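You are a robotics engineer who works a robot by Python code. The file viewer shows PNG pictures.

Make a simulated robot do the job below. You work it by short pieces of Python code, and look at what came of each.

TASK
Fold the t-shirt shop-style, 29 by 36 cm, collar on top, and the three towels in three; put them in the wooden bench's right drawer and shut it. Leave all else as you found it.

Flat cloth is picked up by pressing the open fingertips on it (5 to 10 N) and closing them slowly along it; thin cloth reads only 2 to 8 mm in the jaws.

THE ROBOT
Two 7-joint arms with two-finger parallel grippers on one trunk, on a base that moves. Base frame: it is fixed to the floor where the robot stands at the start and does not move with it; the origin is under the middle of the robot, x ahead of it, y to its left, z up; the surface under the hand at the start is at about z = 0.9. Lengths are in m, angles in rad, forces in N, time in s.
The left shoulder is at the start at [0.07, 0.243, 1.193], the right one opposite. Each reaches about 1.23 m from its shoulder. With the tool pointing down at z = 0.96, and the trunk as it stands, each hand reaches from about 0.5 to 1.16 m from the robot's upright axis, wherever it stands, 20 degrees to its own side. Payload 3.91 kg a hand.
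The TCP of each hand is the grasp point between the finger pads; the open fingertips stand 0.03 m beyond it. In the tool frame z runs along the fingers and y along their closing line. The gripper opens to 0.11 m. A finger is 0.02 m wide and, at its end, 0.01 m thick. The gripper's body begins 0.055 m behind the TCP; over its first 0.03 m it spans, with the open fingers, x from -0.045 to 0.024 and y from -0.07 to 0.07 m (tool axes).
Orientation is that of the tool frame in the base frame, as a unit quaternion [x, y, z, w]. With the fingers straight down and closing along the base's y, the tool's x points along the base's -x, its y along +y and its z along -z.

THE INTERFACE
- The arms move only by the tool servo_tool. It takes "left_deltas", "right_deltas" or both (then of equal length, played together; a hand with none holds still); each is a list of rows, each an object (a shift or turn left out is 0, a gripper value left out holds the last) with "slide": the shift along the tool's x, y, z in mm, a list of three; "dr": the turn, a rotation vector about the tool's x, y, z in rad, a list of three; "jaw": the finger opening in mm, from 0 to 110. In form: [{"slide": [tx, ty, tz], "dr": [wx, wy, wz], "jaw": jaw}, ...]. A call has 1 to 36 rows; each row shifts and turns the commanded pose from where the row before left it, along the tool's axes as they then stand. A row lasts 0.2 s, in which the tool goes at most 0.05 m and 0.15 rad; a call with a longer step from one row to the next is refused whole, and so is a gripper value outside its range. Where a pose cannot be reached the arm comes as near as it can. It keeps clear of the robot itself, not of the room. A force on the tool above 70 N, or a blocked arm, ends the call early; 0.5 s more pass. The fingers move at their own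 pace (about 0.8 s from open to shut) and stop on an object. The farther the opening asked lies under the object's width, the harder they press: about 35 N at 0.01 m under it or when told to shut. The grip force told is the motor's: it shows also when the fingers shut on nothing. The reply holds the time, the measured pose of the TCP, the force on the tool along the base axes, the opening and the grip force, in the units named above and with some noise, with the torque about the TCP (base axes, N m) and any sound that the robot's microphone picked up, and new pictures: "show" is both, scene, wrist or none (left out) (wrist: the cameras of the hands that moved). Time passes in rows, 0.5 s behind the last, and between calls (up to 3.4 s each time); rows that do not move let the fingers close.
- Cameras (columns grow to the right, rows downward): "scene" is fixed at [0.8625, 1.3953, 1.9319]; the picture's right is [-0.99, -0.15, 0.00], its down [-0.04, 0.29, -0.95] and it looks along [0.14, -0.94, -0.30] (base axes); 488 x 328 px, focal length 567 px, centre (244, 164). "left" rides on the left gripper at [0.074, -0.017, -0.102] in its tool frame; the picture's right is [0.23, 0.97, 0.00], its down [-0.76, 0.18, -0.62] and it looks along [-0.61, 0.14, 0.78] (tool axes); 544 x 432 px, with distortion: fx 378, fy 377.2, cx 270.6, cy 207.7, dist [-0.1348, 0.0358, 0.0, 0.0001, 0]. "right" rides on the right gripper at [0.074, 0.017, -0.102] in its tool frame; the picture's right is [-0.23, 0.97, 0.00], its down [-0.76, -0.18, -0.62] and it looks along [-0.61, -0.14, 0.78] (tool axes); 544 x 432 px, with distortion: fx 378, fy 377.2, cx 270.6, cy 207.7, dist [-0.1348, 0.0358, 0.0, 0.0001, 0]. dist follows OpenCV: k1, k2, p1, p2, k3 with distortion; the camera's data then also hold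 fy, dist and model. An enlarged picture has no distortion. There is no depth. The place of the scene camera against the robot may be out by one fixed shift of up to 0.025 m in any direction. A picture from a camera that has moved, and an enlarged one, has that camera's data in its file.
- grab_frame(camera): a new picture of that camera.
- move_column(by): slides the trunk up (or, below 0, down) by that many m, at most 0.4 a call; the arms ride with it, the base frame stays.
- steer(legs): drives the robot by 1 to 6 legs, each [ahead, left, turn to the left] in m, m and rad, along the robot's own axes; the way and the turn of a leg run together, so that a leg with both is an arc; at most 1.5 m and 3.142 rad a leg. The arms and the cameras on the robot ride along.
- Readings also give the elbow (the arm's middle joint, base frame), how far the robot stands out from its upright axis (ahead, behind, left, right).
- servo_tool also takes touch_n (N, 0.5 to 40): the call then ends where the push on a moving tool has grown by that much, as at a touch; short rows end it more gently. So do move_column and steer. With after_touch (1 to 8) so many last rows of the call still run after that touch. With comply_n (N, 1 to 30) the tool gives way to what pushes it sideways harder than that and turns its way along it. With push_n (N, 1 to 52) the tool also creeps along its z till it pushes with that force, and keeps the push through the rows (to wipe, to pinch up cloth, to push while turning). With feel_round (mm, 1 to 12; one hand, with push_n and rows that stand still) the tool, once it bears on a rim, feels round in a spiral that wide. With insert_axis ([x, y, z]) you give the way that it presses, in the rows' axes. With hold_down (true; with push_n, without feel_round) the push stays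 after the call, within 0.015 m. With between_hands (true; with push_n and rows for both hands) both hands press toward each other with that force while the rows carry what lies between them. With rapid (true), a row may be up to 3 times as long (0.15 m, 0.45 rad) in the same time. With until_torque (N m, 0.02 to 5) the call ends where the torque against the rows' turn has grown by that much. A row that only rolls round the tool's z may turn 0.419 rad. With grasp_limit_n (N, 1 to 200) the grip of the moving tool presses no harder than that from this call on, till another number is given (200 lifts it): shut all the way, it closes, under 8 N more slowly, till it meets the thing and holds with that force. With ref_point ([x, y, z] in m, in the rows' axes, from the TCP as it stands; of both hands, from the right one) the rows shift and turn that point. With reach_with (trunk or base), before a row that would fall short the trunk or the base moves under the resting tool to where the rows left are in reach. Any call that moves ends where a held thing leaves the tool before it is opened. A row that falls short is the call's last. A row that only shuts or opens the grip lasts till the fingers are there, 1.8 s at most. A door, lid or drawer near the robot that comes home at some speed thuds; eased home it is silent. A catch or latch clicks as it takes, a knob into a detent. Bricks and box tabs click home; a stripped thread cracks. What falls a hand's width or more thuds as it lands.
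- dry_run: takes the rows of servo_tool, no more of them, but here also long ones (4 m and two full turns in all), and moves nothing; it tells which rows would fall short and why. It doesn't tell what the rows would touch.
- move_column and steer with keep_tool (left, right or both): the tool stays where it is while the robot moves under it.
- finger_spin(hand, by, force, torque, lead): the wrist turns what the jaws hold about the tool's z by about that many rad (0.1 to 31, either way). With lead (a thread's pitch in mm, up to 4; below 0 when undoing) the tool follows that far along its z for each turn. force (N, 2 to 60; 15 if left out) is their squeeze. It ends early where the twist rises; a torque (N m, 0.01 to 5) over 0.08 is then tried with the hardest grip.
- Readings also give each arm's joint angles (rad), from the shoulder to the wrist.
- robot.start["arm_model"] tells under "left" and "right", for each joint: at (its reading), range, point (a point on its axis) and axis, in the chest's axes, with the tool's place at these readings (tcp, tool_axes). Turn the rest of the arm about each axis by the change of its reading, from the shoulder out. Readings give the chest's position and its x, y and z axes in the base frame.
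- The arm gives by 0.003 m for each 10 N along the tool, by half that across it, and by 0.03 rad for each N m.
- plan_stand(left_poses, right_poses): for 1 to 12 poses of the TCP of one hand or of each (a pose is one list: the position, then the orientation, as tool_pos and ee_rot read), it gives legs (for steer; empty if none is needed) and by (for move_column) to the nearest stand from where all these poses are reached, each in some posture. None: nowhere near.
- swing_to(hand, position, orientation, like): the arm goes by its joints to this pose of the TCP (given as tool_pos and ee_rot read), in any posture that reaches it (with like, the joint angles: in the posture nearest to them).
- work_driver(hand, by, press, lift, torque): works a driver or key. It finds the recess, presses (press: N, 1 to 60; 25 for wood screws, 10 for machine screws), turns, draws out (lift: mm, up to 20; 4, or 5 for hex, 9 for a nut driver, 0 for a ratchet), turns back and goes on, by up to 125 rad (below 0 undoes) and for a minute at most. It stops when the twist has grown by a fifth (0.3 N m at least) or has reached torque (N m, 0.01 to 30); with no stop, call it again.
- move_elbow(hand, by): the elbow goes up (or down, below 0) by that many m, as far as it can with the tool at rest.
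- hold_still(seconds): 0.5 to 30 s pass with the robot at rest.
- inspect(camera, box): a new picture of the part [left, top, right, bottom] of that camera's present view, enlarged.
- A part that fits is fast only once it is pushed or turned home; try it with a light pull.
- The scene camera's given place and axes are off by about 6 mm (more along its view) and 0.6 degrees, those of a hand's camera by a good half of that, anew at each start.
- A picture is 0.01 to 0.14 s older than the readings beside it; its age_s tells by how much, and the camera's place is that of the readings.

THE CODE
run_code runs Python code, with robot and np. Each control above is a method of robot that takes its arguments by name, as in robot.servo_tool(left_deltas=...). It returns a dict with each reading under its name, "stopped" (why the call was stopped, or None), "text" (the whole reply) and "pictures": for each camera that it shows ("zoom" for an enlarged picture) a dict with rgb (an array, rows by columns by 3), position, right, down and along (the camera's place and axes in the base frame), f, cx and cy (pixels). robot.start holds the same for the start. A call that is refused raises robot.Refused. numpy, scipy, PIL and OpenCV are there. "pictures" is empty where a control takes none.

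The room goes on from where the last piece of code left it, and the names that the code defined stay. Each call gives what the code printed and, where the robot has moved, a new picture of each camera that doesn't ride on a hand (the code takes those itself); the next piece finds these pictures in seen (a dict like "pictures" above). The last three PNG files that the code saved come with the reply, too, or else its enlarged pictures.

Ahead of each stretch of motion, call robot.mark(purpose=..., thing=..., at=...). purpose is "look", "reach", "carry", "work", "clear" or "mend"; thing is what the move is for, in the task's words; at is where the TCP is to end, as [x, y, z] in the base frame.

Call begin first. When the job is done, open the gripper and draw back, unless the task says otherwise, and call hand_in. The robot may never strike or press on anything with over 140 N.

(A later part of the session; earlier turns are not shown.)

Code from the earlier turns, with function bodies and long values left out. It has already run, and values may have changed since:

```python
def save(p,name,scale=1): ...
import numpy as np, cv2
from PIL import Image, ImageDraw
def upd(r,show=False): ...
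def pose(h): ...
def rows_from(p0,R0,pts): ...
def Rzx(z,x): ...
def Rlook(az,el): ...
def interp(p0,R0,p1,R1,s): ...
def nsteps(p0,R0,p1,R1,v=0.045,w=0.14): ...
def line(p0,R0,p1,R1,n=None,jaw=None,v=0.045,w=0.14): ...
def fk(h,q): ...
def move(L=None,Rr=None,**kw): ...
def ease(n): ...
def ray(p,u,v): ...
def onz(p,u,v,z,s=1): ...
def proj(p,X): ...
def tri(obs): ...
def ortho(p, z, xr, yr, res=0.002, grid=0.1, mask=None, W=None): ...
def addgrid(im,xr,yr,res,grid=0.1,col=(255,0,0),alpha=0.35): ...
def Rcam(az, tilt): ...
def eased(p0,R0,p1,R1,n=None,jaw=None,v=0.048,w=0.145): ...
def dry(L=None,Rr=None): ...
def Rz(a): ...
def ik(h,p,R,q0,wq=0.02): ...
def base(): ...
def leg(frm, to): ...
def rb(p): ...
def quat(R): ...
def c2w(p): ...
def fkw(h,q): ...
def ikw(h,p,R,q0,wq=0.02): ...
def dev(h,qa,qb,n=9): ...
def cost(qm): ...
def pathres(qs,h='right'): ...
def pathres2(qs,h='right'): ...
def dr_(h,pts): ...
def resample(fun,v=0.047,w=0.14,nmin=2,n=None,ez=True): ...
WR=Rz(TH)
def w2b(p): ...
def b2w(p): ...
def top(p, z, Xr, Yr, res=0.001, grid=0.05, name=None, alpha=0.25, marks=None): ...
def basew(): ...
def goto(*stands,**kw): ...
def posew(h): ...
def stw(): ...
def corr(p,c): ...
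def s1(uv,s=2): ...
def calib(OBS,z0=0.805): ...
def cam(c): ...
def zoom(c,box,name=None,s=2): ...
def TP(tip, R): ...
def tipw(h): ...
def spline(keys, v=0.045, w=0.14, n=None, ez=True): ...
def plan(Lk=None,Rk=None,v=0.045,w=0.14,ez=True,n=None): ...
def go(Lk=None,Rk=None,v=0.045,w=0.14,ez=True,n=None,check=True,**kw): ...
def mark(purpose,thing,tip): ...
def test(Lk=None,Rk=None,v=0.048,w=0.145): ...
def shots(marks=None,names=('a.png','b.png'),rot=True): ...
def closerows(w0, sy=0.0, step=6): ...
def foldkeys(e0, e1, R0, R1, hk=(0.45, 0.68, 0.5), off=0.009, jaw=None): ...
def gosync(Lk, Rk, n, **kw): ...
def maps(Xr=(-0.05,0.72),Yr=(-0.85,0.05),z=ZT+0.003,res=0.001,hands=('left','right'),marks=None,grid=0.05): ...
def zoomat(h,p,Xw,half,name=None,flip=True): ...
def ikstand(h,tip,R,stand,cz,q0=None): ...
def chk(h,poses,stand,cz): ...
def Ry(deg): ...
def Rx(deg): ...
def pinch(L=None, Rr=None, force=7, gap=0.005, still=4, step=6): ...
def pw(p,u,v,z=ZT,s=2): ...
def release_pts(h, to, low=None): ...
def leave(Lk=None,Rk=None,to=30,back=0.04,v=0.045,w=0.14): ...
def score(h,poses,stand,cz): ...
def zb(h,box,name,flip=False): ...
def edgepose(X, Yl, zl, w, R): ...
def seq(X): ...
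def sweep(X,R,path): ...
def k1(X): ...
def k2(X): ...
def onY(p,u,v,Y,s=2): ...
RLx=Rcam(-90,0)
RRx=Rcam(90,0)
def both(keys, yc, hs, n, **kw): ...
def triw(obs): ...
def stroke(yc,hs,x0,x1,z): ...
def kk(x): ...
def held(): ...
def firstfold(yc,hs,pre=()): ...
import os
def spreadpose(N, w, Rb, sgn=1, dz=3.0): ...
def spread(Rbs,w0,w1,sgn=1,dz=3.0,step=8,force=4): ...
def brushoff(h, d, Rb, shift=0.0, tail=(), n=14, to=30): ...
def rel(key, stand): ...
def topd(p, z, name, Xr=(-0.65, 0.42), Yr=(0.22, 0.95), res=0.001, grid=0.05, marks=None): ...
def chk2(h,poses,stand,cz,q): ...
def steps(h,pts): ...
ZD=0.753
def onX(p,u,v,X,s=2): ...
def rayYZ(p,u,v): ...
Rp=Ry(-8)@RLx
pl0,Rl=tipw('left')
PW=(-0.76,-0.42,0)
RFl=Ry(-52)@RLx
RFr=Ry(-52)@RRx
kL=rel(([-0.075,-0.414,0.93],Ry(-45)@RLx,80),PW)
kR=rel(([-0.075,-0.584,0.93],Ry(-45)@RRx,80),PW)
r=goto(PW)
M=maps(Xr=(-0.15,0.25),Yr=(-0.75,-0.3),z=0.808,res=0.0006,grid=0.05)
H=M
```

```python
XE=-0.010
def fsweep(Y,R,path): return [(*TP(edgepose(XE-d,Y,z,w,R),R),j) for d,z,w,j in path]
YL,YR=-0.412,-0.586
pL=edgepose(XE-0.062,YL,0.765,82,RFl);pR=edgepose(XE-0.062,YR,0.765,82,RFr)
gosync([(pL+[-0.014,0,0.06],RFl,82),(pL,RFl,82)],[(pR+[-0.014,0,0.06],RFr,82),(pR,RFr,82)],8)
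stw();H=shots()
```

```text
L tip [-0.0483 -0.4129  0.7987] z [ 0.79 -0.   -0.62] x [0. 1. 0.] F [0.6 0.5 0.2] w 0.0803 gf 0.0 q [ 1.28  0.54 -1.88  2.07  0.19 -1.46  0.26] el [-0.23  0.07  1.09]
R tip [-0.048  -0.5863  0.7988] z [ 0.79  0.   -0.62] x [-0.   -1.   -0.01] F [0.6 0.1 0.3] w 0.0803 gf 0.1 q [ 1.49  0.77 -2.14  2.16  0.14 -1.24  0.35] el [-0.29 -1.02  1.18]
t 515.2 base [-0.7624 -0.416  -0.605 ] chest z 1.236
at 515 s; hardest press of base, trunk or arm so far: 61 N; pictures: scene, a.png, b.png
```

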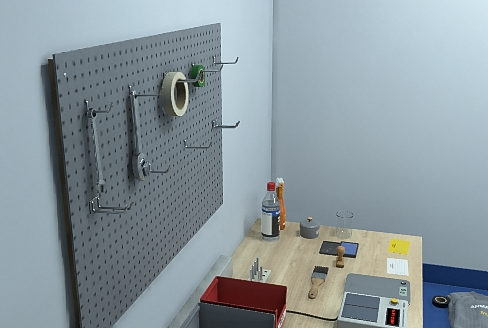

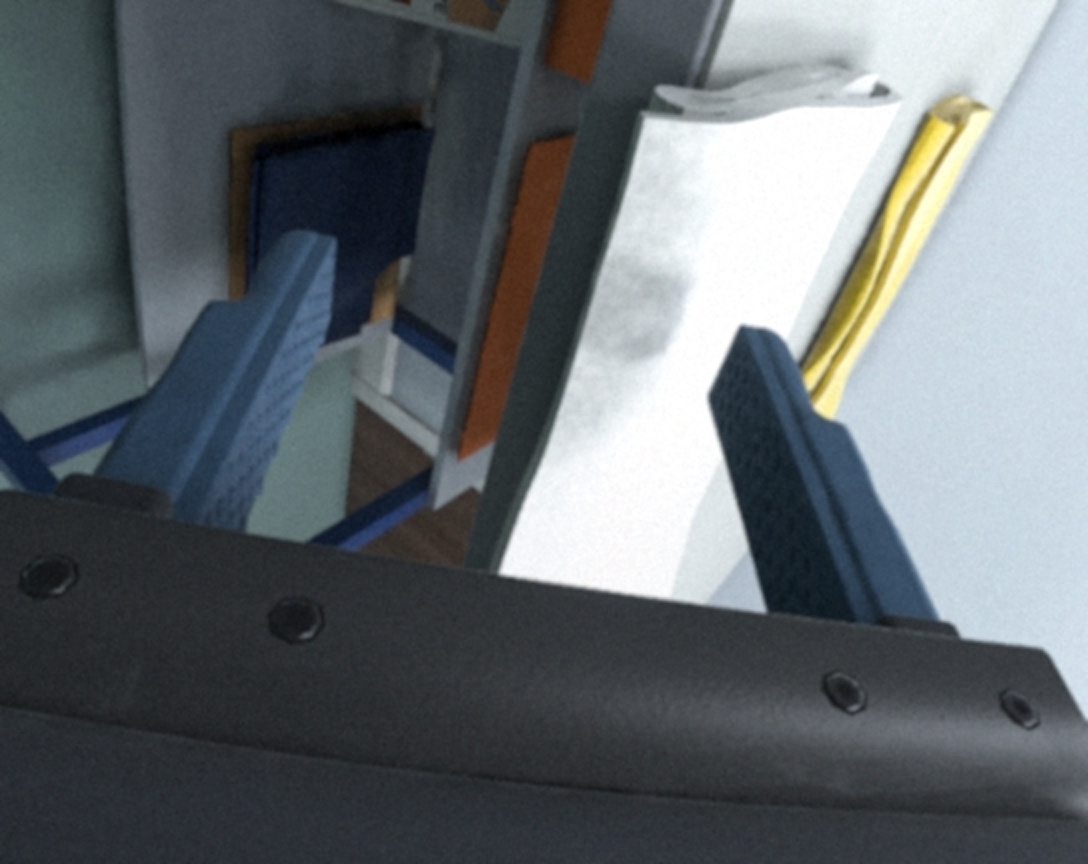

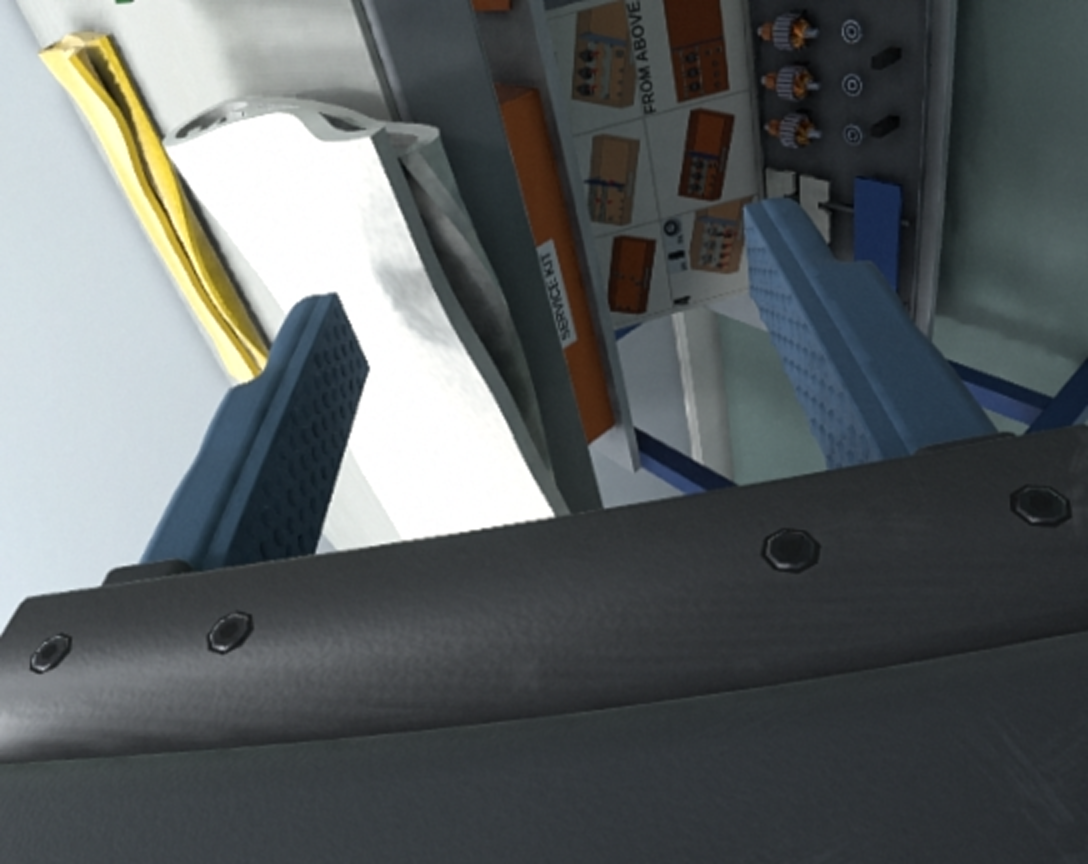

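```python
print('L',[onY(H['left'],u,v,-0.372).round(4) for u,v in[(655,92),(642,112),(695,85)]],'R',[onY(H['right'],u,v,-0.622).round(4) for u,v in[(438,130),(378,130),(392,115)]])
def rayXZ(p,u,v):
    o,d=ray(p,*s1((u,v),2));o=b2w(o);d=d@WR;t=(XE-o[0])/d[0];return 'z at edge: %.4f Y %.3f slope %.2f'%((o+d*t)[2],(o+d*t)[1],d[2]/d[0])
print(rayXZ(H['left'],700,60),rayXZ(H['left'],575,345),rayXZ(H['right'],380,60),rayXZ(H['right'],505,300))
pathT=[(0.052,0.766,80,78),(0.035,0.768,76,74),(0.017,0.772,71,68),(0.0075,0.779,63,60),(0.005,0.788,53,50),(0.0035,0.797,42,39),(0.002,0.803,32,28),(0.0005,0.8055,22,18),(0.0005,0.8055,14,11),(0.0005,0.8055,10,0),(0.0005,0.8055,10,0),(0.0005,0.8055,10,0)]
L=fsweep(YL,RFl,pathT);R_=fsweep(YR,RFr,pathT)
t=dry(L,R_)['text'];print(t)
if 'every row' in t:
    r=move(L,R_);print(r['stopped']);stw();H=shots()
```

```text
L [array([-0.017 , -0.372 ,  0.7929]), array([-0.0343, -0.372 ,  0.8002]), array([ 0.0033, -0.372 ,  0.7918])] R [array([-0.0363, -0.622 ,  0.8057]), array([-0.0195, -0.622 ,  0.8098]), array([-0.0135, -0.622 ,  0.8033])]
z at edge: 0.7970 Y -0.364 slope -0.45 z at edge: 0.7889 Y -0.441 slope -0.50 z at edge: 0.8003 Y -0.632 slope -0.45 z at edge: 0.7889 Y -0.568 slope -0.53
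every row is in reach
None
L tip [-0.0072 -0.4116  0.8098] z [ 0.79  0.01 -0.62] x [-0.01  1.    0.  ] F [1.  0.4 2.1] w 0.0076 gf 19.4 q [ 1.3   0.53 -1.86  2.    0.24 -1.41  0.22] el [-0.22  0.06  1.1 ]
R tip [-0.0072 -0.5857  0.8103] z [ 0.79  0.   -0.61] x [ 0. -1.  0.] F [2.  0.4 4.1] w 0.0083 gf 20.5 q [ 1.51  0.76 -2.12  2.09  0.18 -1.18  0.32] el [-0.29 -1.01  1.19]
t 517.6 base [-0.7624 -0.416  -0.605 ] chest z 1.2366
at 518 s; hardest press of base, trunk or arm so far: 61 N; pictures: scene, a.png, b.png
```

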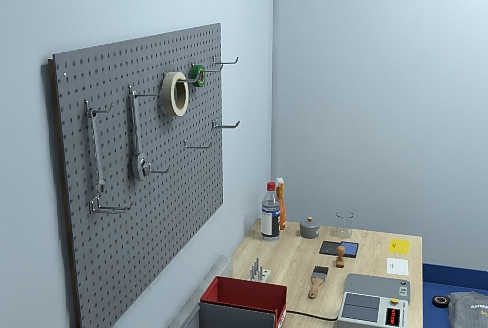

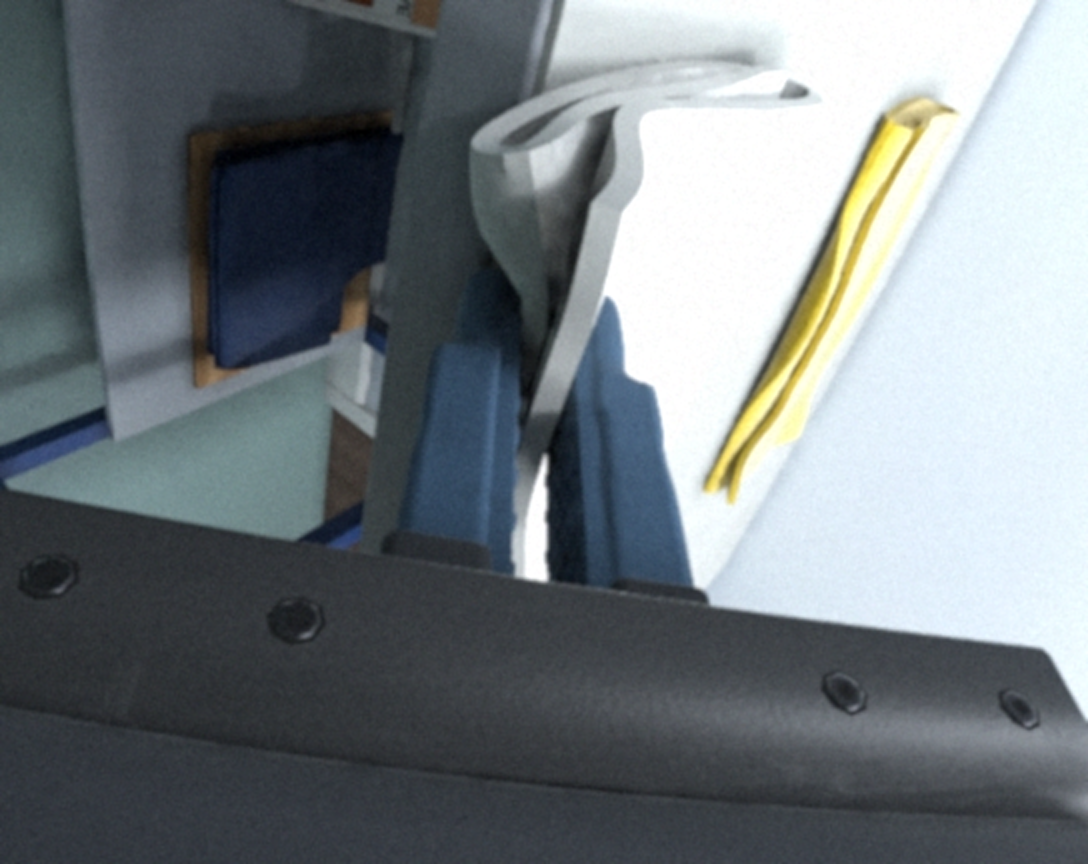

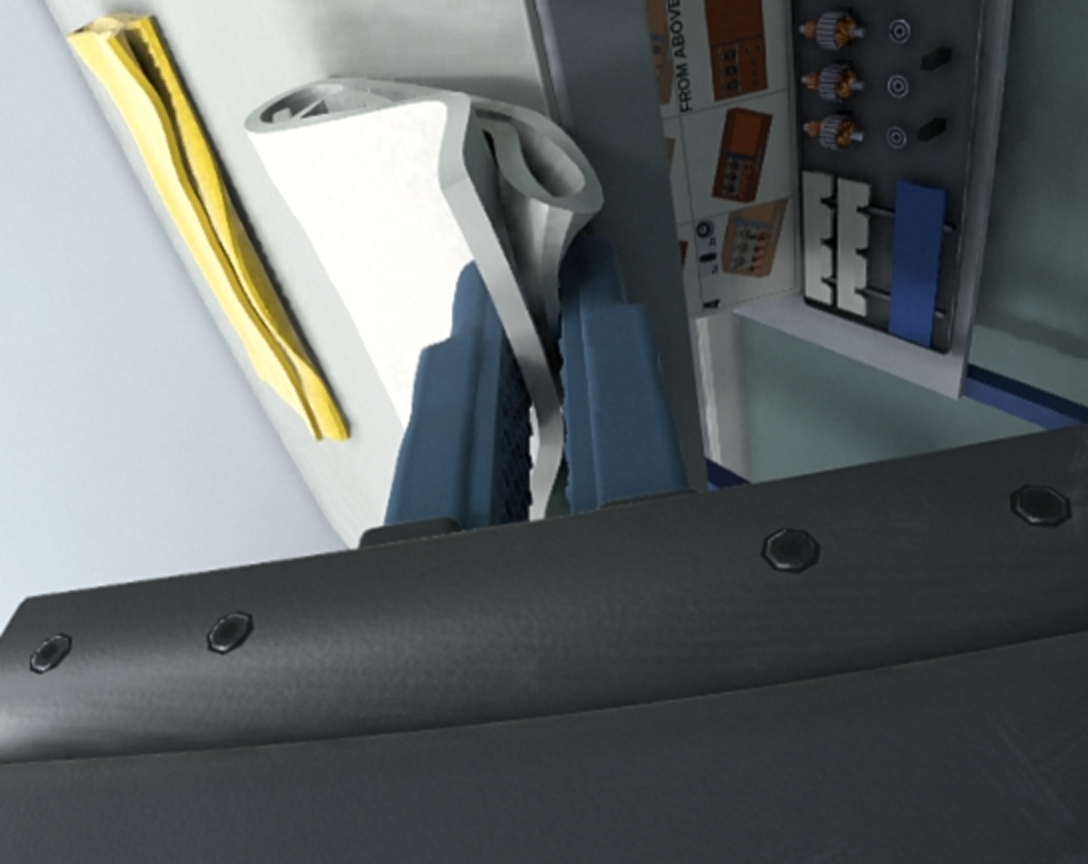

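```python
Q3=(-0.60,-0.20,76);hst=0.087;xc3=-0.375
def pair(c,yaw,tilt,hs,jaw=None):
    # two hands on a packet's edge: c middle, fingers pointing along yaw (deg) and down
    Mz=Rz(np.radians(yaw));c=np.array(c,float)
    return (c+Mz@[0,hs,0],Mz@Ry(-tilt)@RLx,jaw),(c-Mz@[0,hs,0],Mz@Ry(-tilt)@RRx,jaw)
def gopairs(ps,n,**kw): return gosync([p[0] for p in ps],[p[1] for p in ps],n,**kw)
lay=[pair([xc3,0.56,1.0],90,50,hst),pair([xc3,0.675,0.875],90,52,hst),pair([xc3,0.595,0.78],90,40,hst)]
chk2('left',[p[0][:2] for p in lay],Q3,1.237,[1.3,0.5,-1.8,2,0.3,-1.4,0.2]);chk2('right',[p[1][:2] for p in lay],Q3,1.237,[1.5,0.7,-2,2,0.2,-1.2,0.3])
up=(rel(lay[0][0],Q3),rel(lay[0][1],Q3));print(up[0][0],up[1][0])
mark('carry','white towel',[xc3+hst,0.595,0.78])
r=gopairs([pair([-0.012,-0.499,0.86],0,52,hst),pair([0.0,-0.495,0.945],3,51,hst),up],12);print(r['stopped']);stw();H=shots()
```

```text
l [-0.462  0.56   1.   ] q [ 1.47  0.57 -1.65  2.09  0.57 -1.68  0.19] err 0.000 el [-0.96  0.44  1.19] margin j6 0.33
   l [-0.462  0.675  0.875] q [ 1.37  0.54 -1.74  1.8   0.4  -1.41  0.16] err 0.000 el [-0.95  0.43  1.14] margin j6 0.60
   l [-0.462  0.595  0.78 ] q [ 1.27  0.53 -1.75  1.83  0.51 -1.41  0.19] err 0.000 el [-0.95  0.42  1.09] margin j6 0.60
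   r [-0.288  0.56   1.   ] q [ 1.76  0.79 -2.    2.1   0.61 -0.96 -0.09] err 0.000 el [0.09 0.09 1.31] margin j4 0.42
   r [-0.288  0.675  0.875] q [ 1.56  0.63 -1.99  1.75  0.44 -0.8  -0.04] err 0.000 el [0.04 0.17 1.23] margin j3 0.57
   r [-0.288  0.595  0.78 ] q [ 1.53  0.64 -2.08  1.81  0.56 -0.81 -0.08] err 0.000 el [0.05 0.16 1.21] margin j3 0.49
[ 0.0089 -0.3742  1.    ] [ 0.0492 -0.5434  1.    ]
None
L tip [ 0.0088 -0.3734  0.9996] z [ 0.75  0.17 -0.64] x [-0.23  0.97 -0.01] F [ 0.1 -0.1 -0.3] w 0.0076 gf 18.8 q [ 1.5   0.58 -1.68  2.11  0.58 -1.66  0.21] el [-0.22  0.09  1.2 ]
R tip [ 0.0501 -0.5437  0.9992] z [ 0.74  0.18 -0.64] x [ 0.23 -0.97 -0.  ] F [0.6 0.5 0. ] w 0.0079 gf 18.8 q [ 1.82  0.78 -2.05  2.1   0.61 -0.95 -0.04] el [-0.3  -1.02  1.32]
t 520.6 base [-0.7624 -0.416  -0.605 ] chest z 1.2364
at 521 s; hardest press of base, trunk or arm so far: 61 N; pictures: scene, a.png, b.png
```

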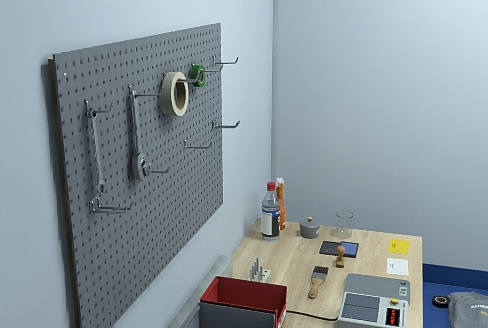

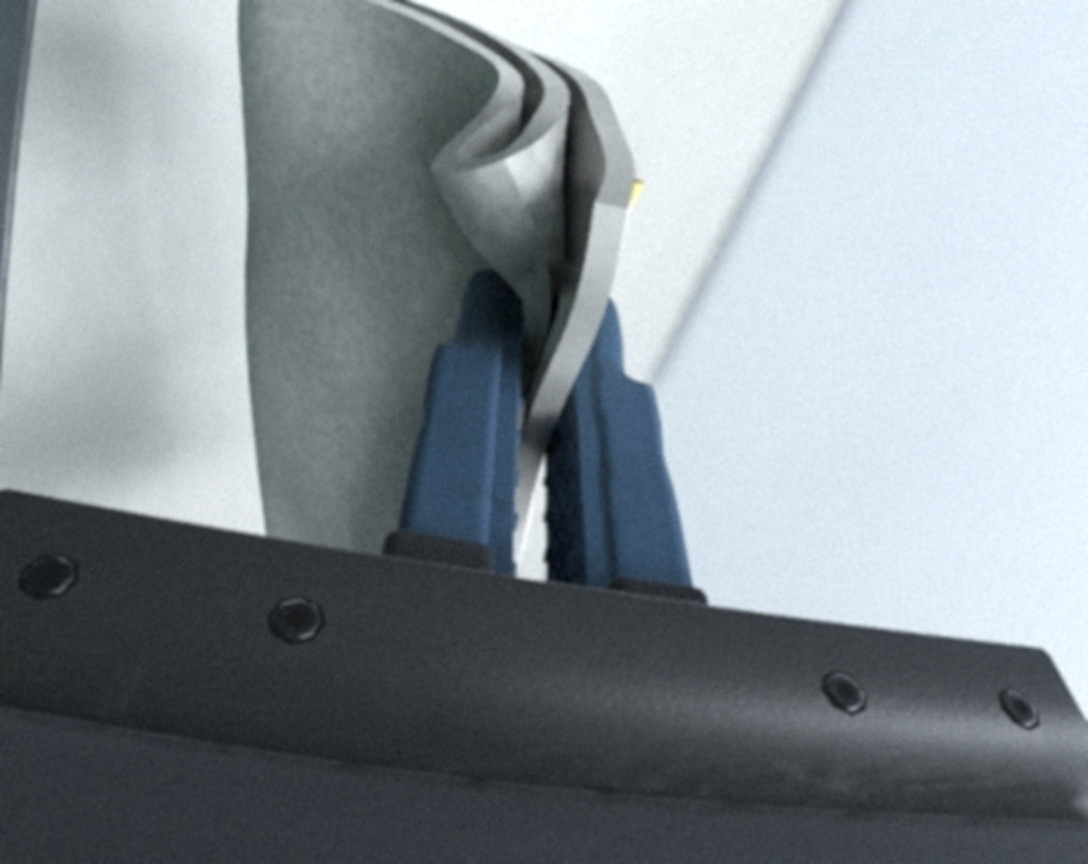

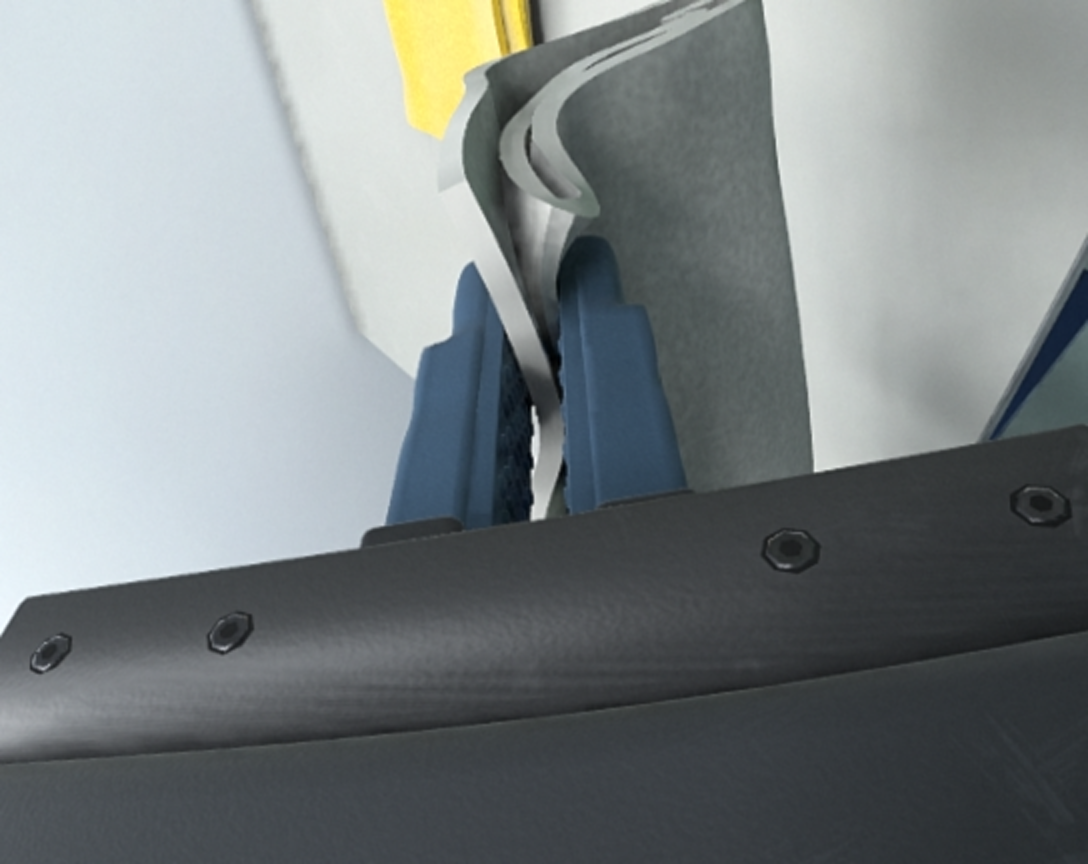

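```python
r=goto(Q3);print(r['stopped']);stw();H=shots()
for h,u,v in(('left',247,200),('left',262,500),('right',775,150),('right',808,430)):
    o,d=ray(H[h],*s1((u,v),2));o=b2w(o);d=d@WR;print(h,[(o+d*(z-o[2])/d[2]).round(3) for z in(0.88,0.89)])
topd(H['left'],0.765,'c.png',(-0.65,-0.05),(0.25,0.85),0.0008)
```

```text
None
L tip [-0.4629  0.561   0.9992] z [ 0.01  0.77 -0.64] x [-1.    0.01 -0.01] F [-0.2  0.5 -0.5] w 0.0076 gf 18.7 q [ 1.5   0.58 -1.68  2.11  0.57 -1.66  0.21] el [-0.96  0.45  1.2 ]
R tip [-0.2882  0.5613  0.998 ] z [ 0.01  0.76 -0.65] x [ 1.   -0.01  0.  ] F [-0.5  0.6  0.2] w 0.0079 gf 18.2 q [ 1.82  0.77 -2.05  2.1   0.62 -0.95 -0.05] el [0.09 0.11 1.32]
t 525.5 base [-0.6017 -0.2001 75.9422] chest z 1.2364
left [array([-0.434,  0.574,  0.88 ]), array([-0.44 ,  0.567,  0.89 ])]
left [array([-0.297,  0.58 ,  0.88 ]), array([-0.31 ,  0.573,  0.89 ])]
right [array([-0.307,  0.592,  0.88 ]), array([-0.302,  0.585,  0.89 ])]
right [array([-0.42 ,  0.583,  0.88 ]), array([-0.409,  0.576,  0.89 ])]
at 526 s; hardest press of base, trunk or arm so far: 61 N; pictures: scene, a.png, b.png, c.png
```

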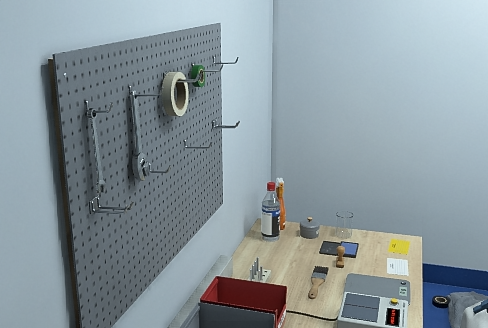

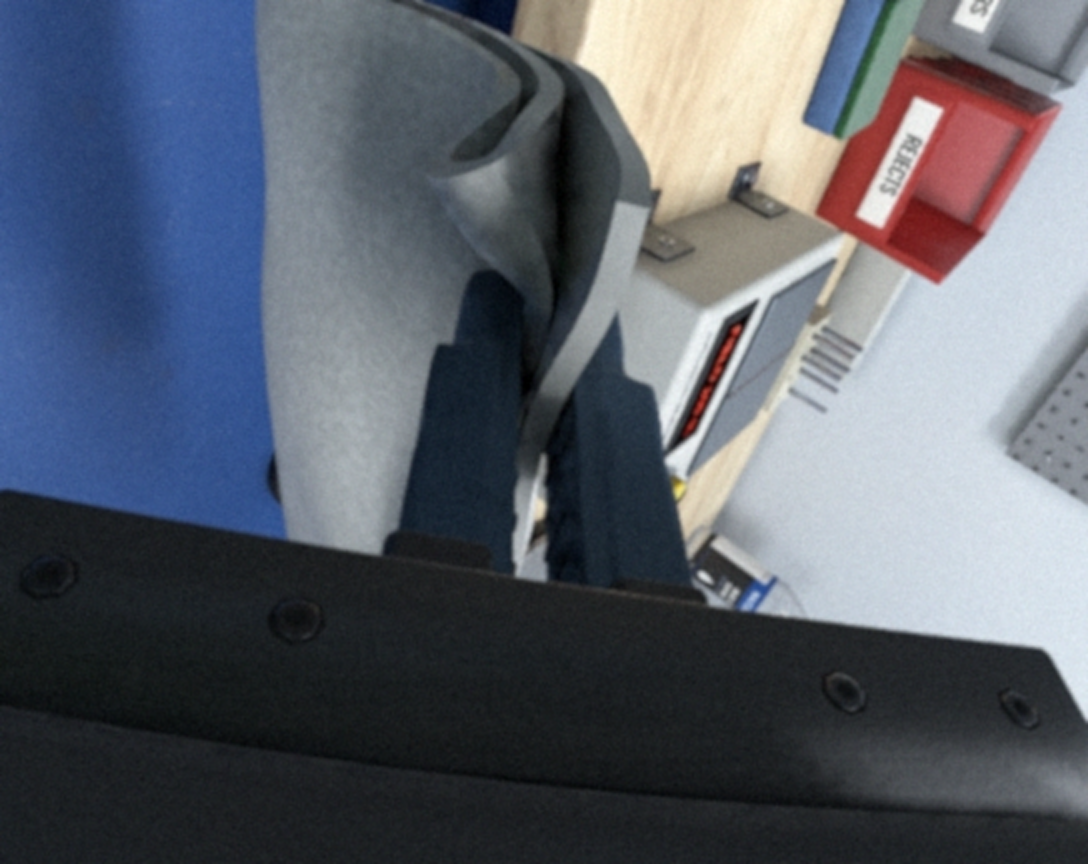

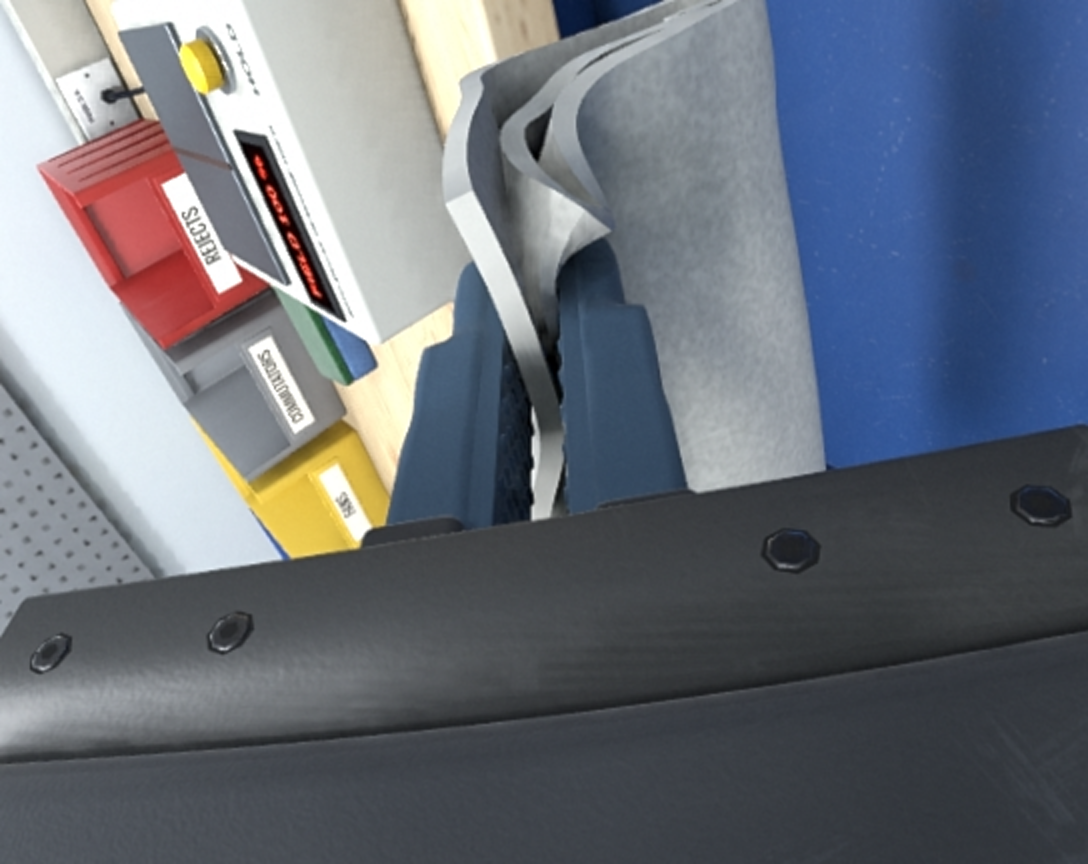

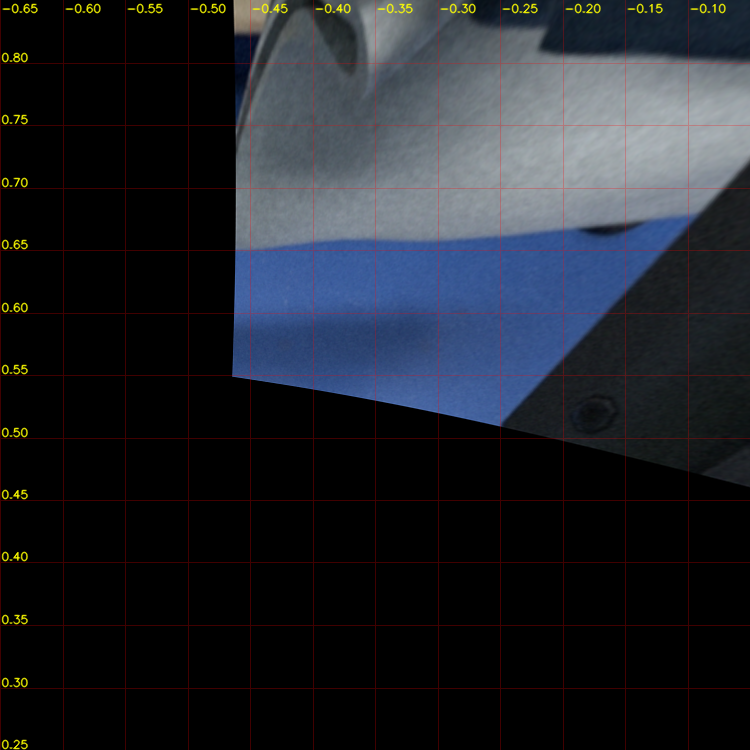

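```python
r=gopairs([pair([xc3,0.635,0.935],90,51,hst),pair([xc3,0.670,0.878],90,52,hst),pair([xc3,0.646,0.843],90,50,hst),pair([xc3,0.624,0.808],90,46,hst),pair([xc3,0.612,0.783],90,42,hst)],18)
print(r['stopped']);stw();H=shots()
```

```text
None
L tip [-0.4615  0.6119  0.7837] z [ 0.01  0.67 -0.74] x [-1.    0.   -0.01] F [0.  0.6 0.3] w 0.0076 gf 18.6 q [ 1.29  0.54 -1.77  1.83  0.48 -1.39  0.2 ] el [-0.95  0.43  1.1 ]
R tip [-0.2876  0.6122  0.7839] z [ 0.    0.67 -0.74] x [ 1. -0.  0.] F [-0.3  0.5  0.3] w 0.0079 gf 18.1 q [ 1.56  0.62 -2.11  1.8   0.52 -0.8  -0.02] el [0.04 0.18 1.21]
t 530.0 base [-0.6017 -0.2002 75.9422] chest z 1.2346
at 530 s; hardest press of base, trunk or arm so far: 61 N; pictures: scene, a.png, b.png
```

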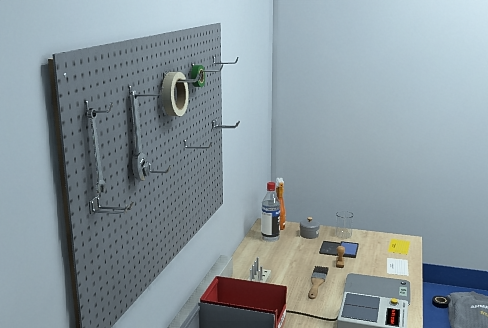

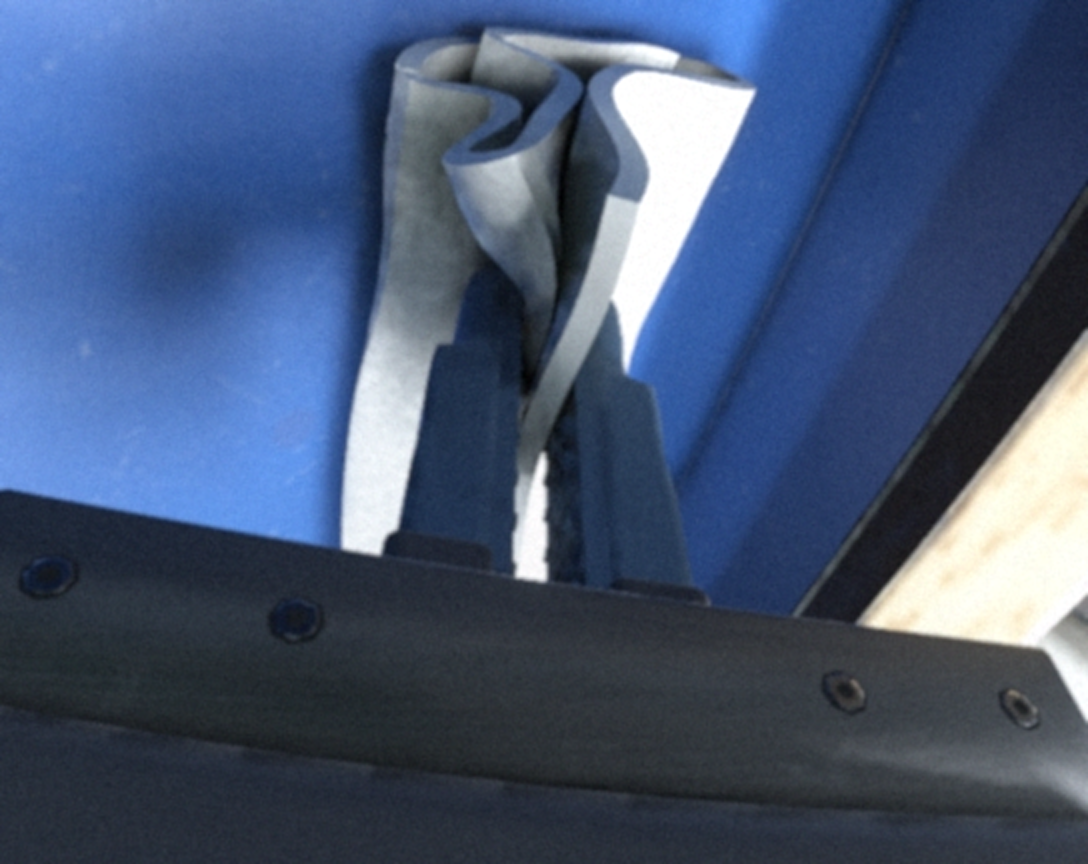

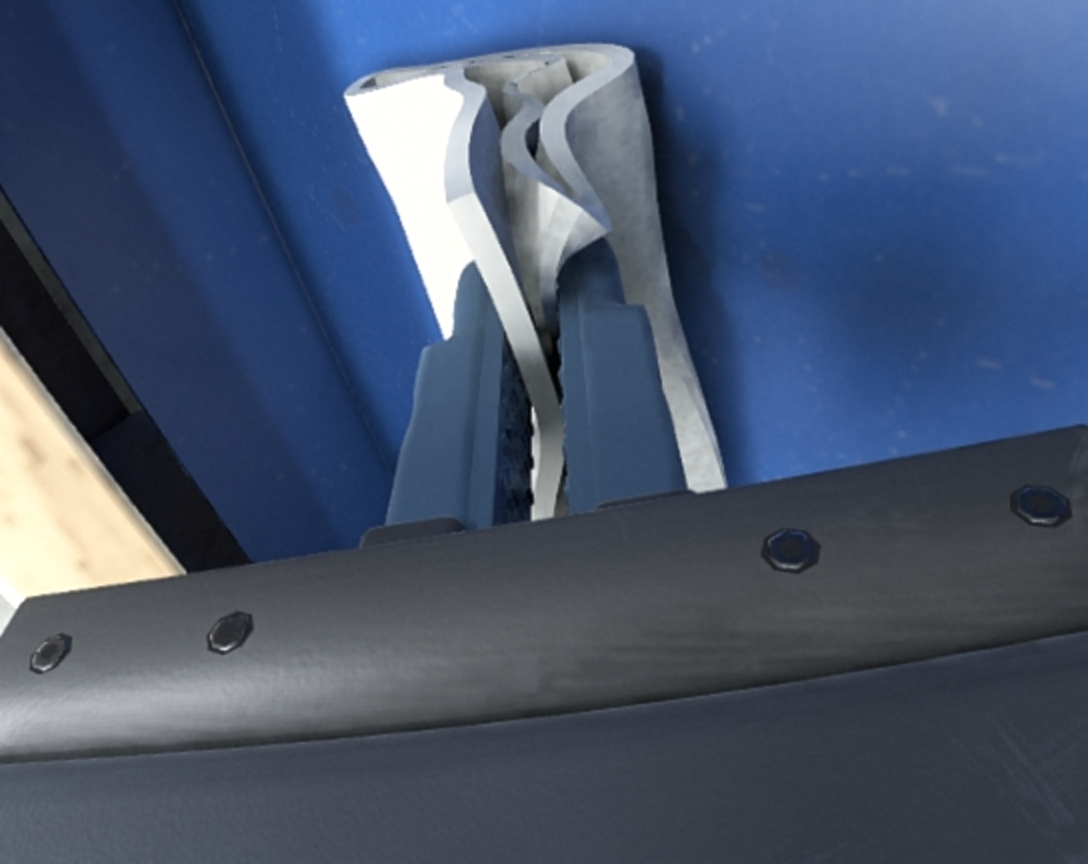

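```python
print('fold',pw(H['left'],754,90,0.763),pw(H['right'],346,95,0.763),'foot',pw(H['left'],397,65,0.757),pw(H['right'],634,55,0.757),'back wall',pw(H['left'],905,5,ZD),pw(H['right'],185,5,ZD))
r=gopairs([pair([xc3,0.59,0.783],90,42,hst),pair([xc3,0.572,0.778],90,42,hst)],6)
print(r['stopped']);stw();H=shots()
print('fold',pw(H['left'],754,90,0.763),pw(H['right'],346,95,0.763))
```

```text
fold [-0.501   0.6973  0.763 ] [-0.2544  0.6939  0.763 ] foot [-0.5038  0.5911  0.757 ] [-0.2487  0.6027  0.757 ] back wall [-0.5281  0.7902  0.753 ] [-0.2249  0.7909  0.753 ]
None
L tip [-0.462   0.572   0.7777] z [-0.    0.67 -0.74] x [-1. -0.  0.] F [-0.1  0.5  0. ] w 0.0076 gf 19.0 q [ 1.27  0.54 -1.78  1.89  0.45 -1.46  0.25] el [-0.94  0.43  1.09]
R tip [-0.2878  0.5722  0.7776] z [-0.    0.67 -0.74] x [ 1.    0.01 -0.  ] F [-0.2  0.6  0. ] w 0.0079 gf 18.2 q [ 1.54  0.67 -2.11  1.88  0.46 -0.84  0.  ] el [0.06 0.16 1.2 ]
t 531.6 base [-0.6017 -0.2002 75.9422] chest z 1.2368
fold [-0.5042  0.6472  0.763 ] [-0.2525  0.6438  0.763 ]
at 532 s; hardest press of base, trunk or arm so far: 61 N; pictures: scene, a.png, b.png
```

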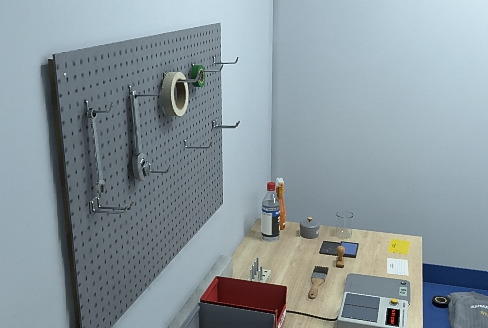

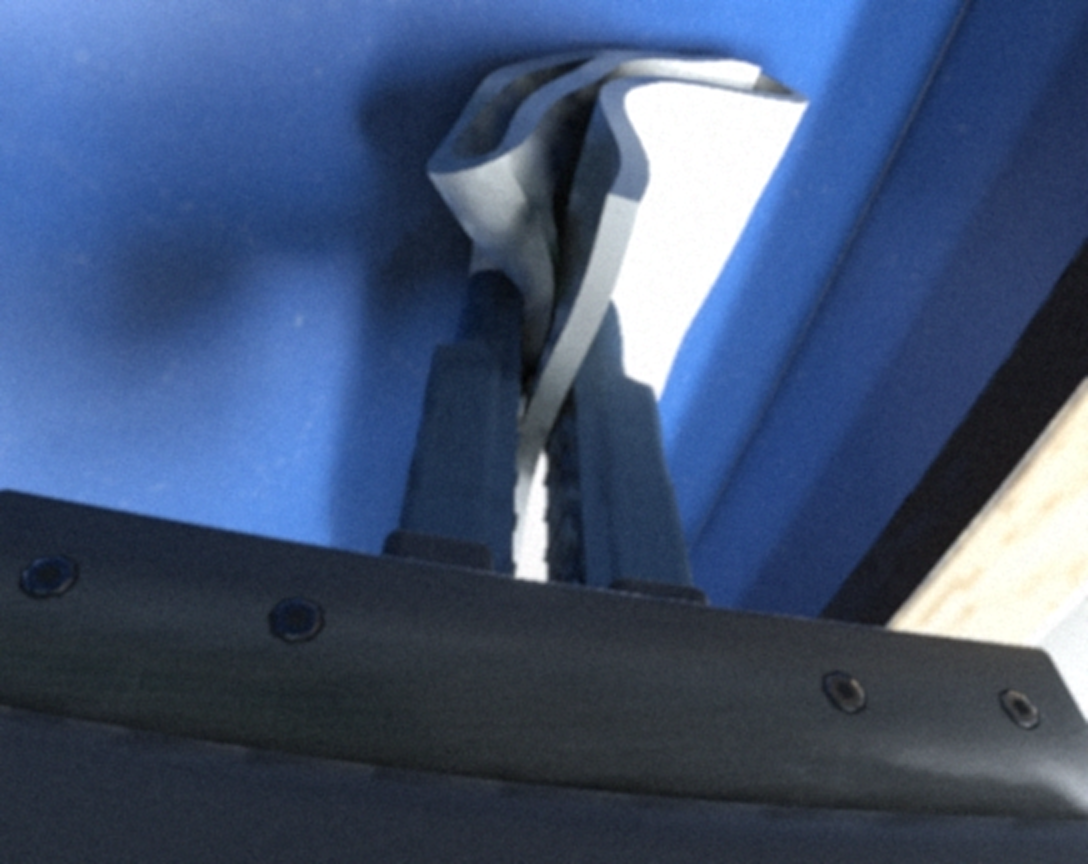

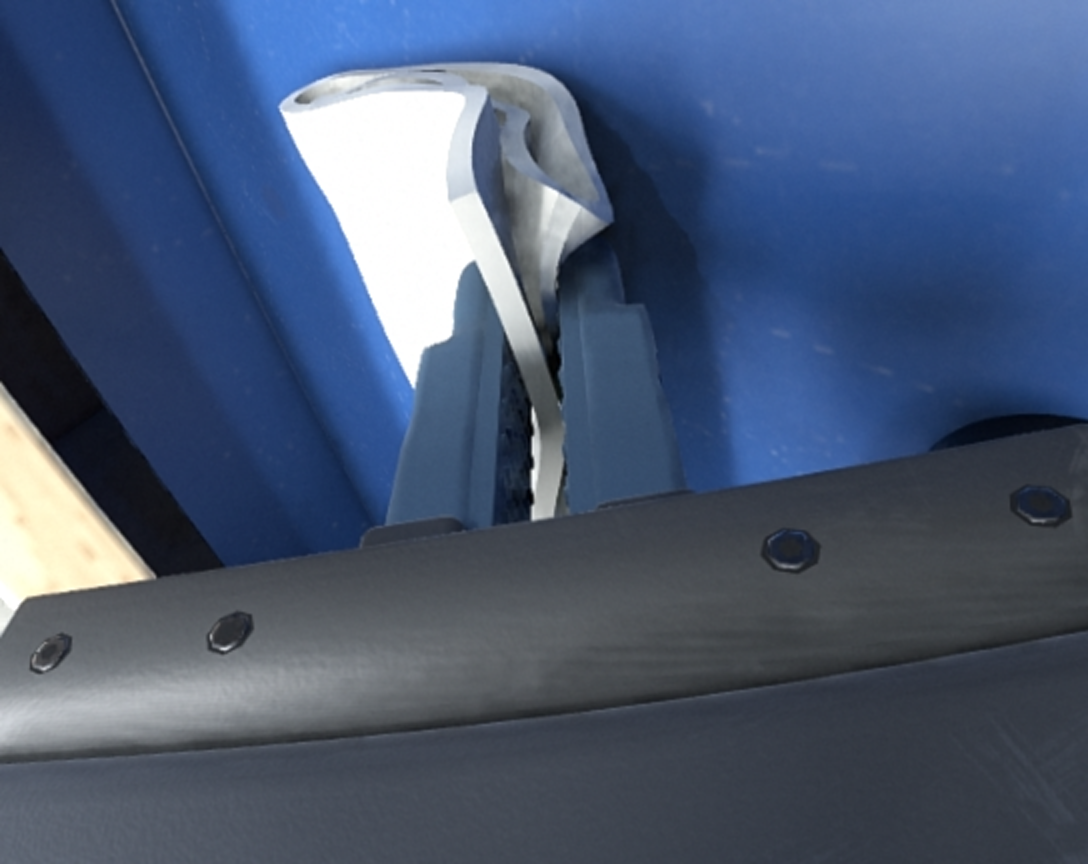

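```python
print('fold',pw(H['left'],806,100,0.763),pw(H['right'],280,106,0.763))
mark('clear','white towel',[xc3+hst,0.56,0.84])
a,b=pair([xc3,0.555,0.845],90,32,hst,8)
leave([a],[b],to=30,back=0.05)
stw();H=shots()
a=topd(H['left'],0.763,None,(-0.6,-0.15),(0.45,0.8),0.0006);b=topd(H['right'],0.763,None,(-0.6,-0.15),(0.45,0.8),0.0006);Image.fromarray(np.hstack([a,b])).save('c.png')
```

```text
fold [-0.5019  0.676   0.763 ] [-0.2556  0.6798  0.763 ]
L tip [-0.4617  0.5556  0.8456] z [-0.    0.52 -0.85] x [-1.  0.  0.] F [0.2 0.5 0.3] w 0.009 gf 0.0 q [ 1.34  0.57 -1.69  1.95  0.74 -1.49  0.16] el [-0.96  0.44  1.12]
R tip [-0.2881  0.5544  0.8456] z [-0.    0.53 -0.85] x [ 1. -0. -0.] F [-0.2  0.8  0.2] w 0.0076 gf 0.1 q [ 1.72  0.66 -2.15  1.94  0.85 -0.86 -0.18] el [0.06 0.16 1.28]
t 533.7 base [-0.6017 -0.2002 75.9422] chest z 1.2369
at 534 s; hardest press of base, trunk or arm so far: 61 N; pictures: scene, a.png, b.png, c.png
```

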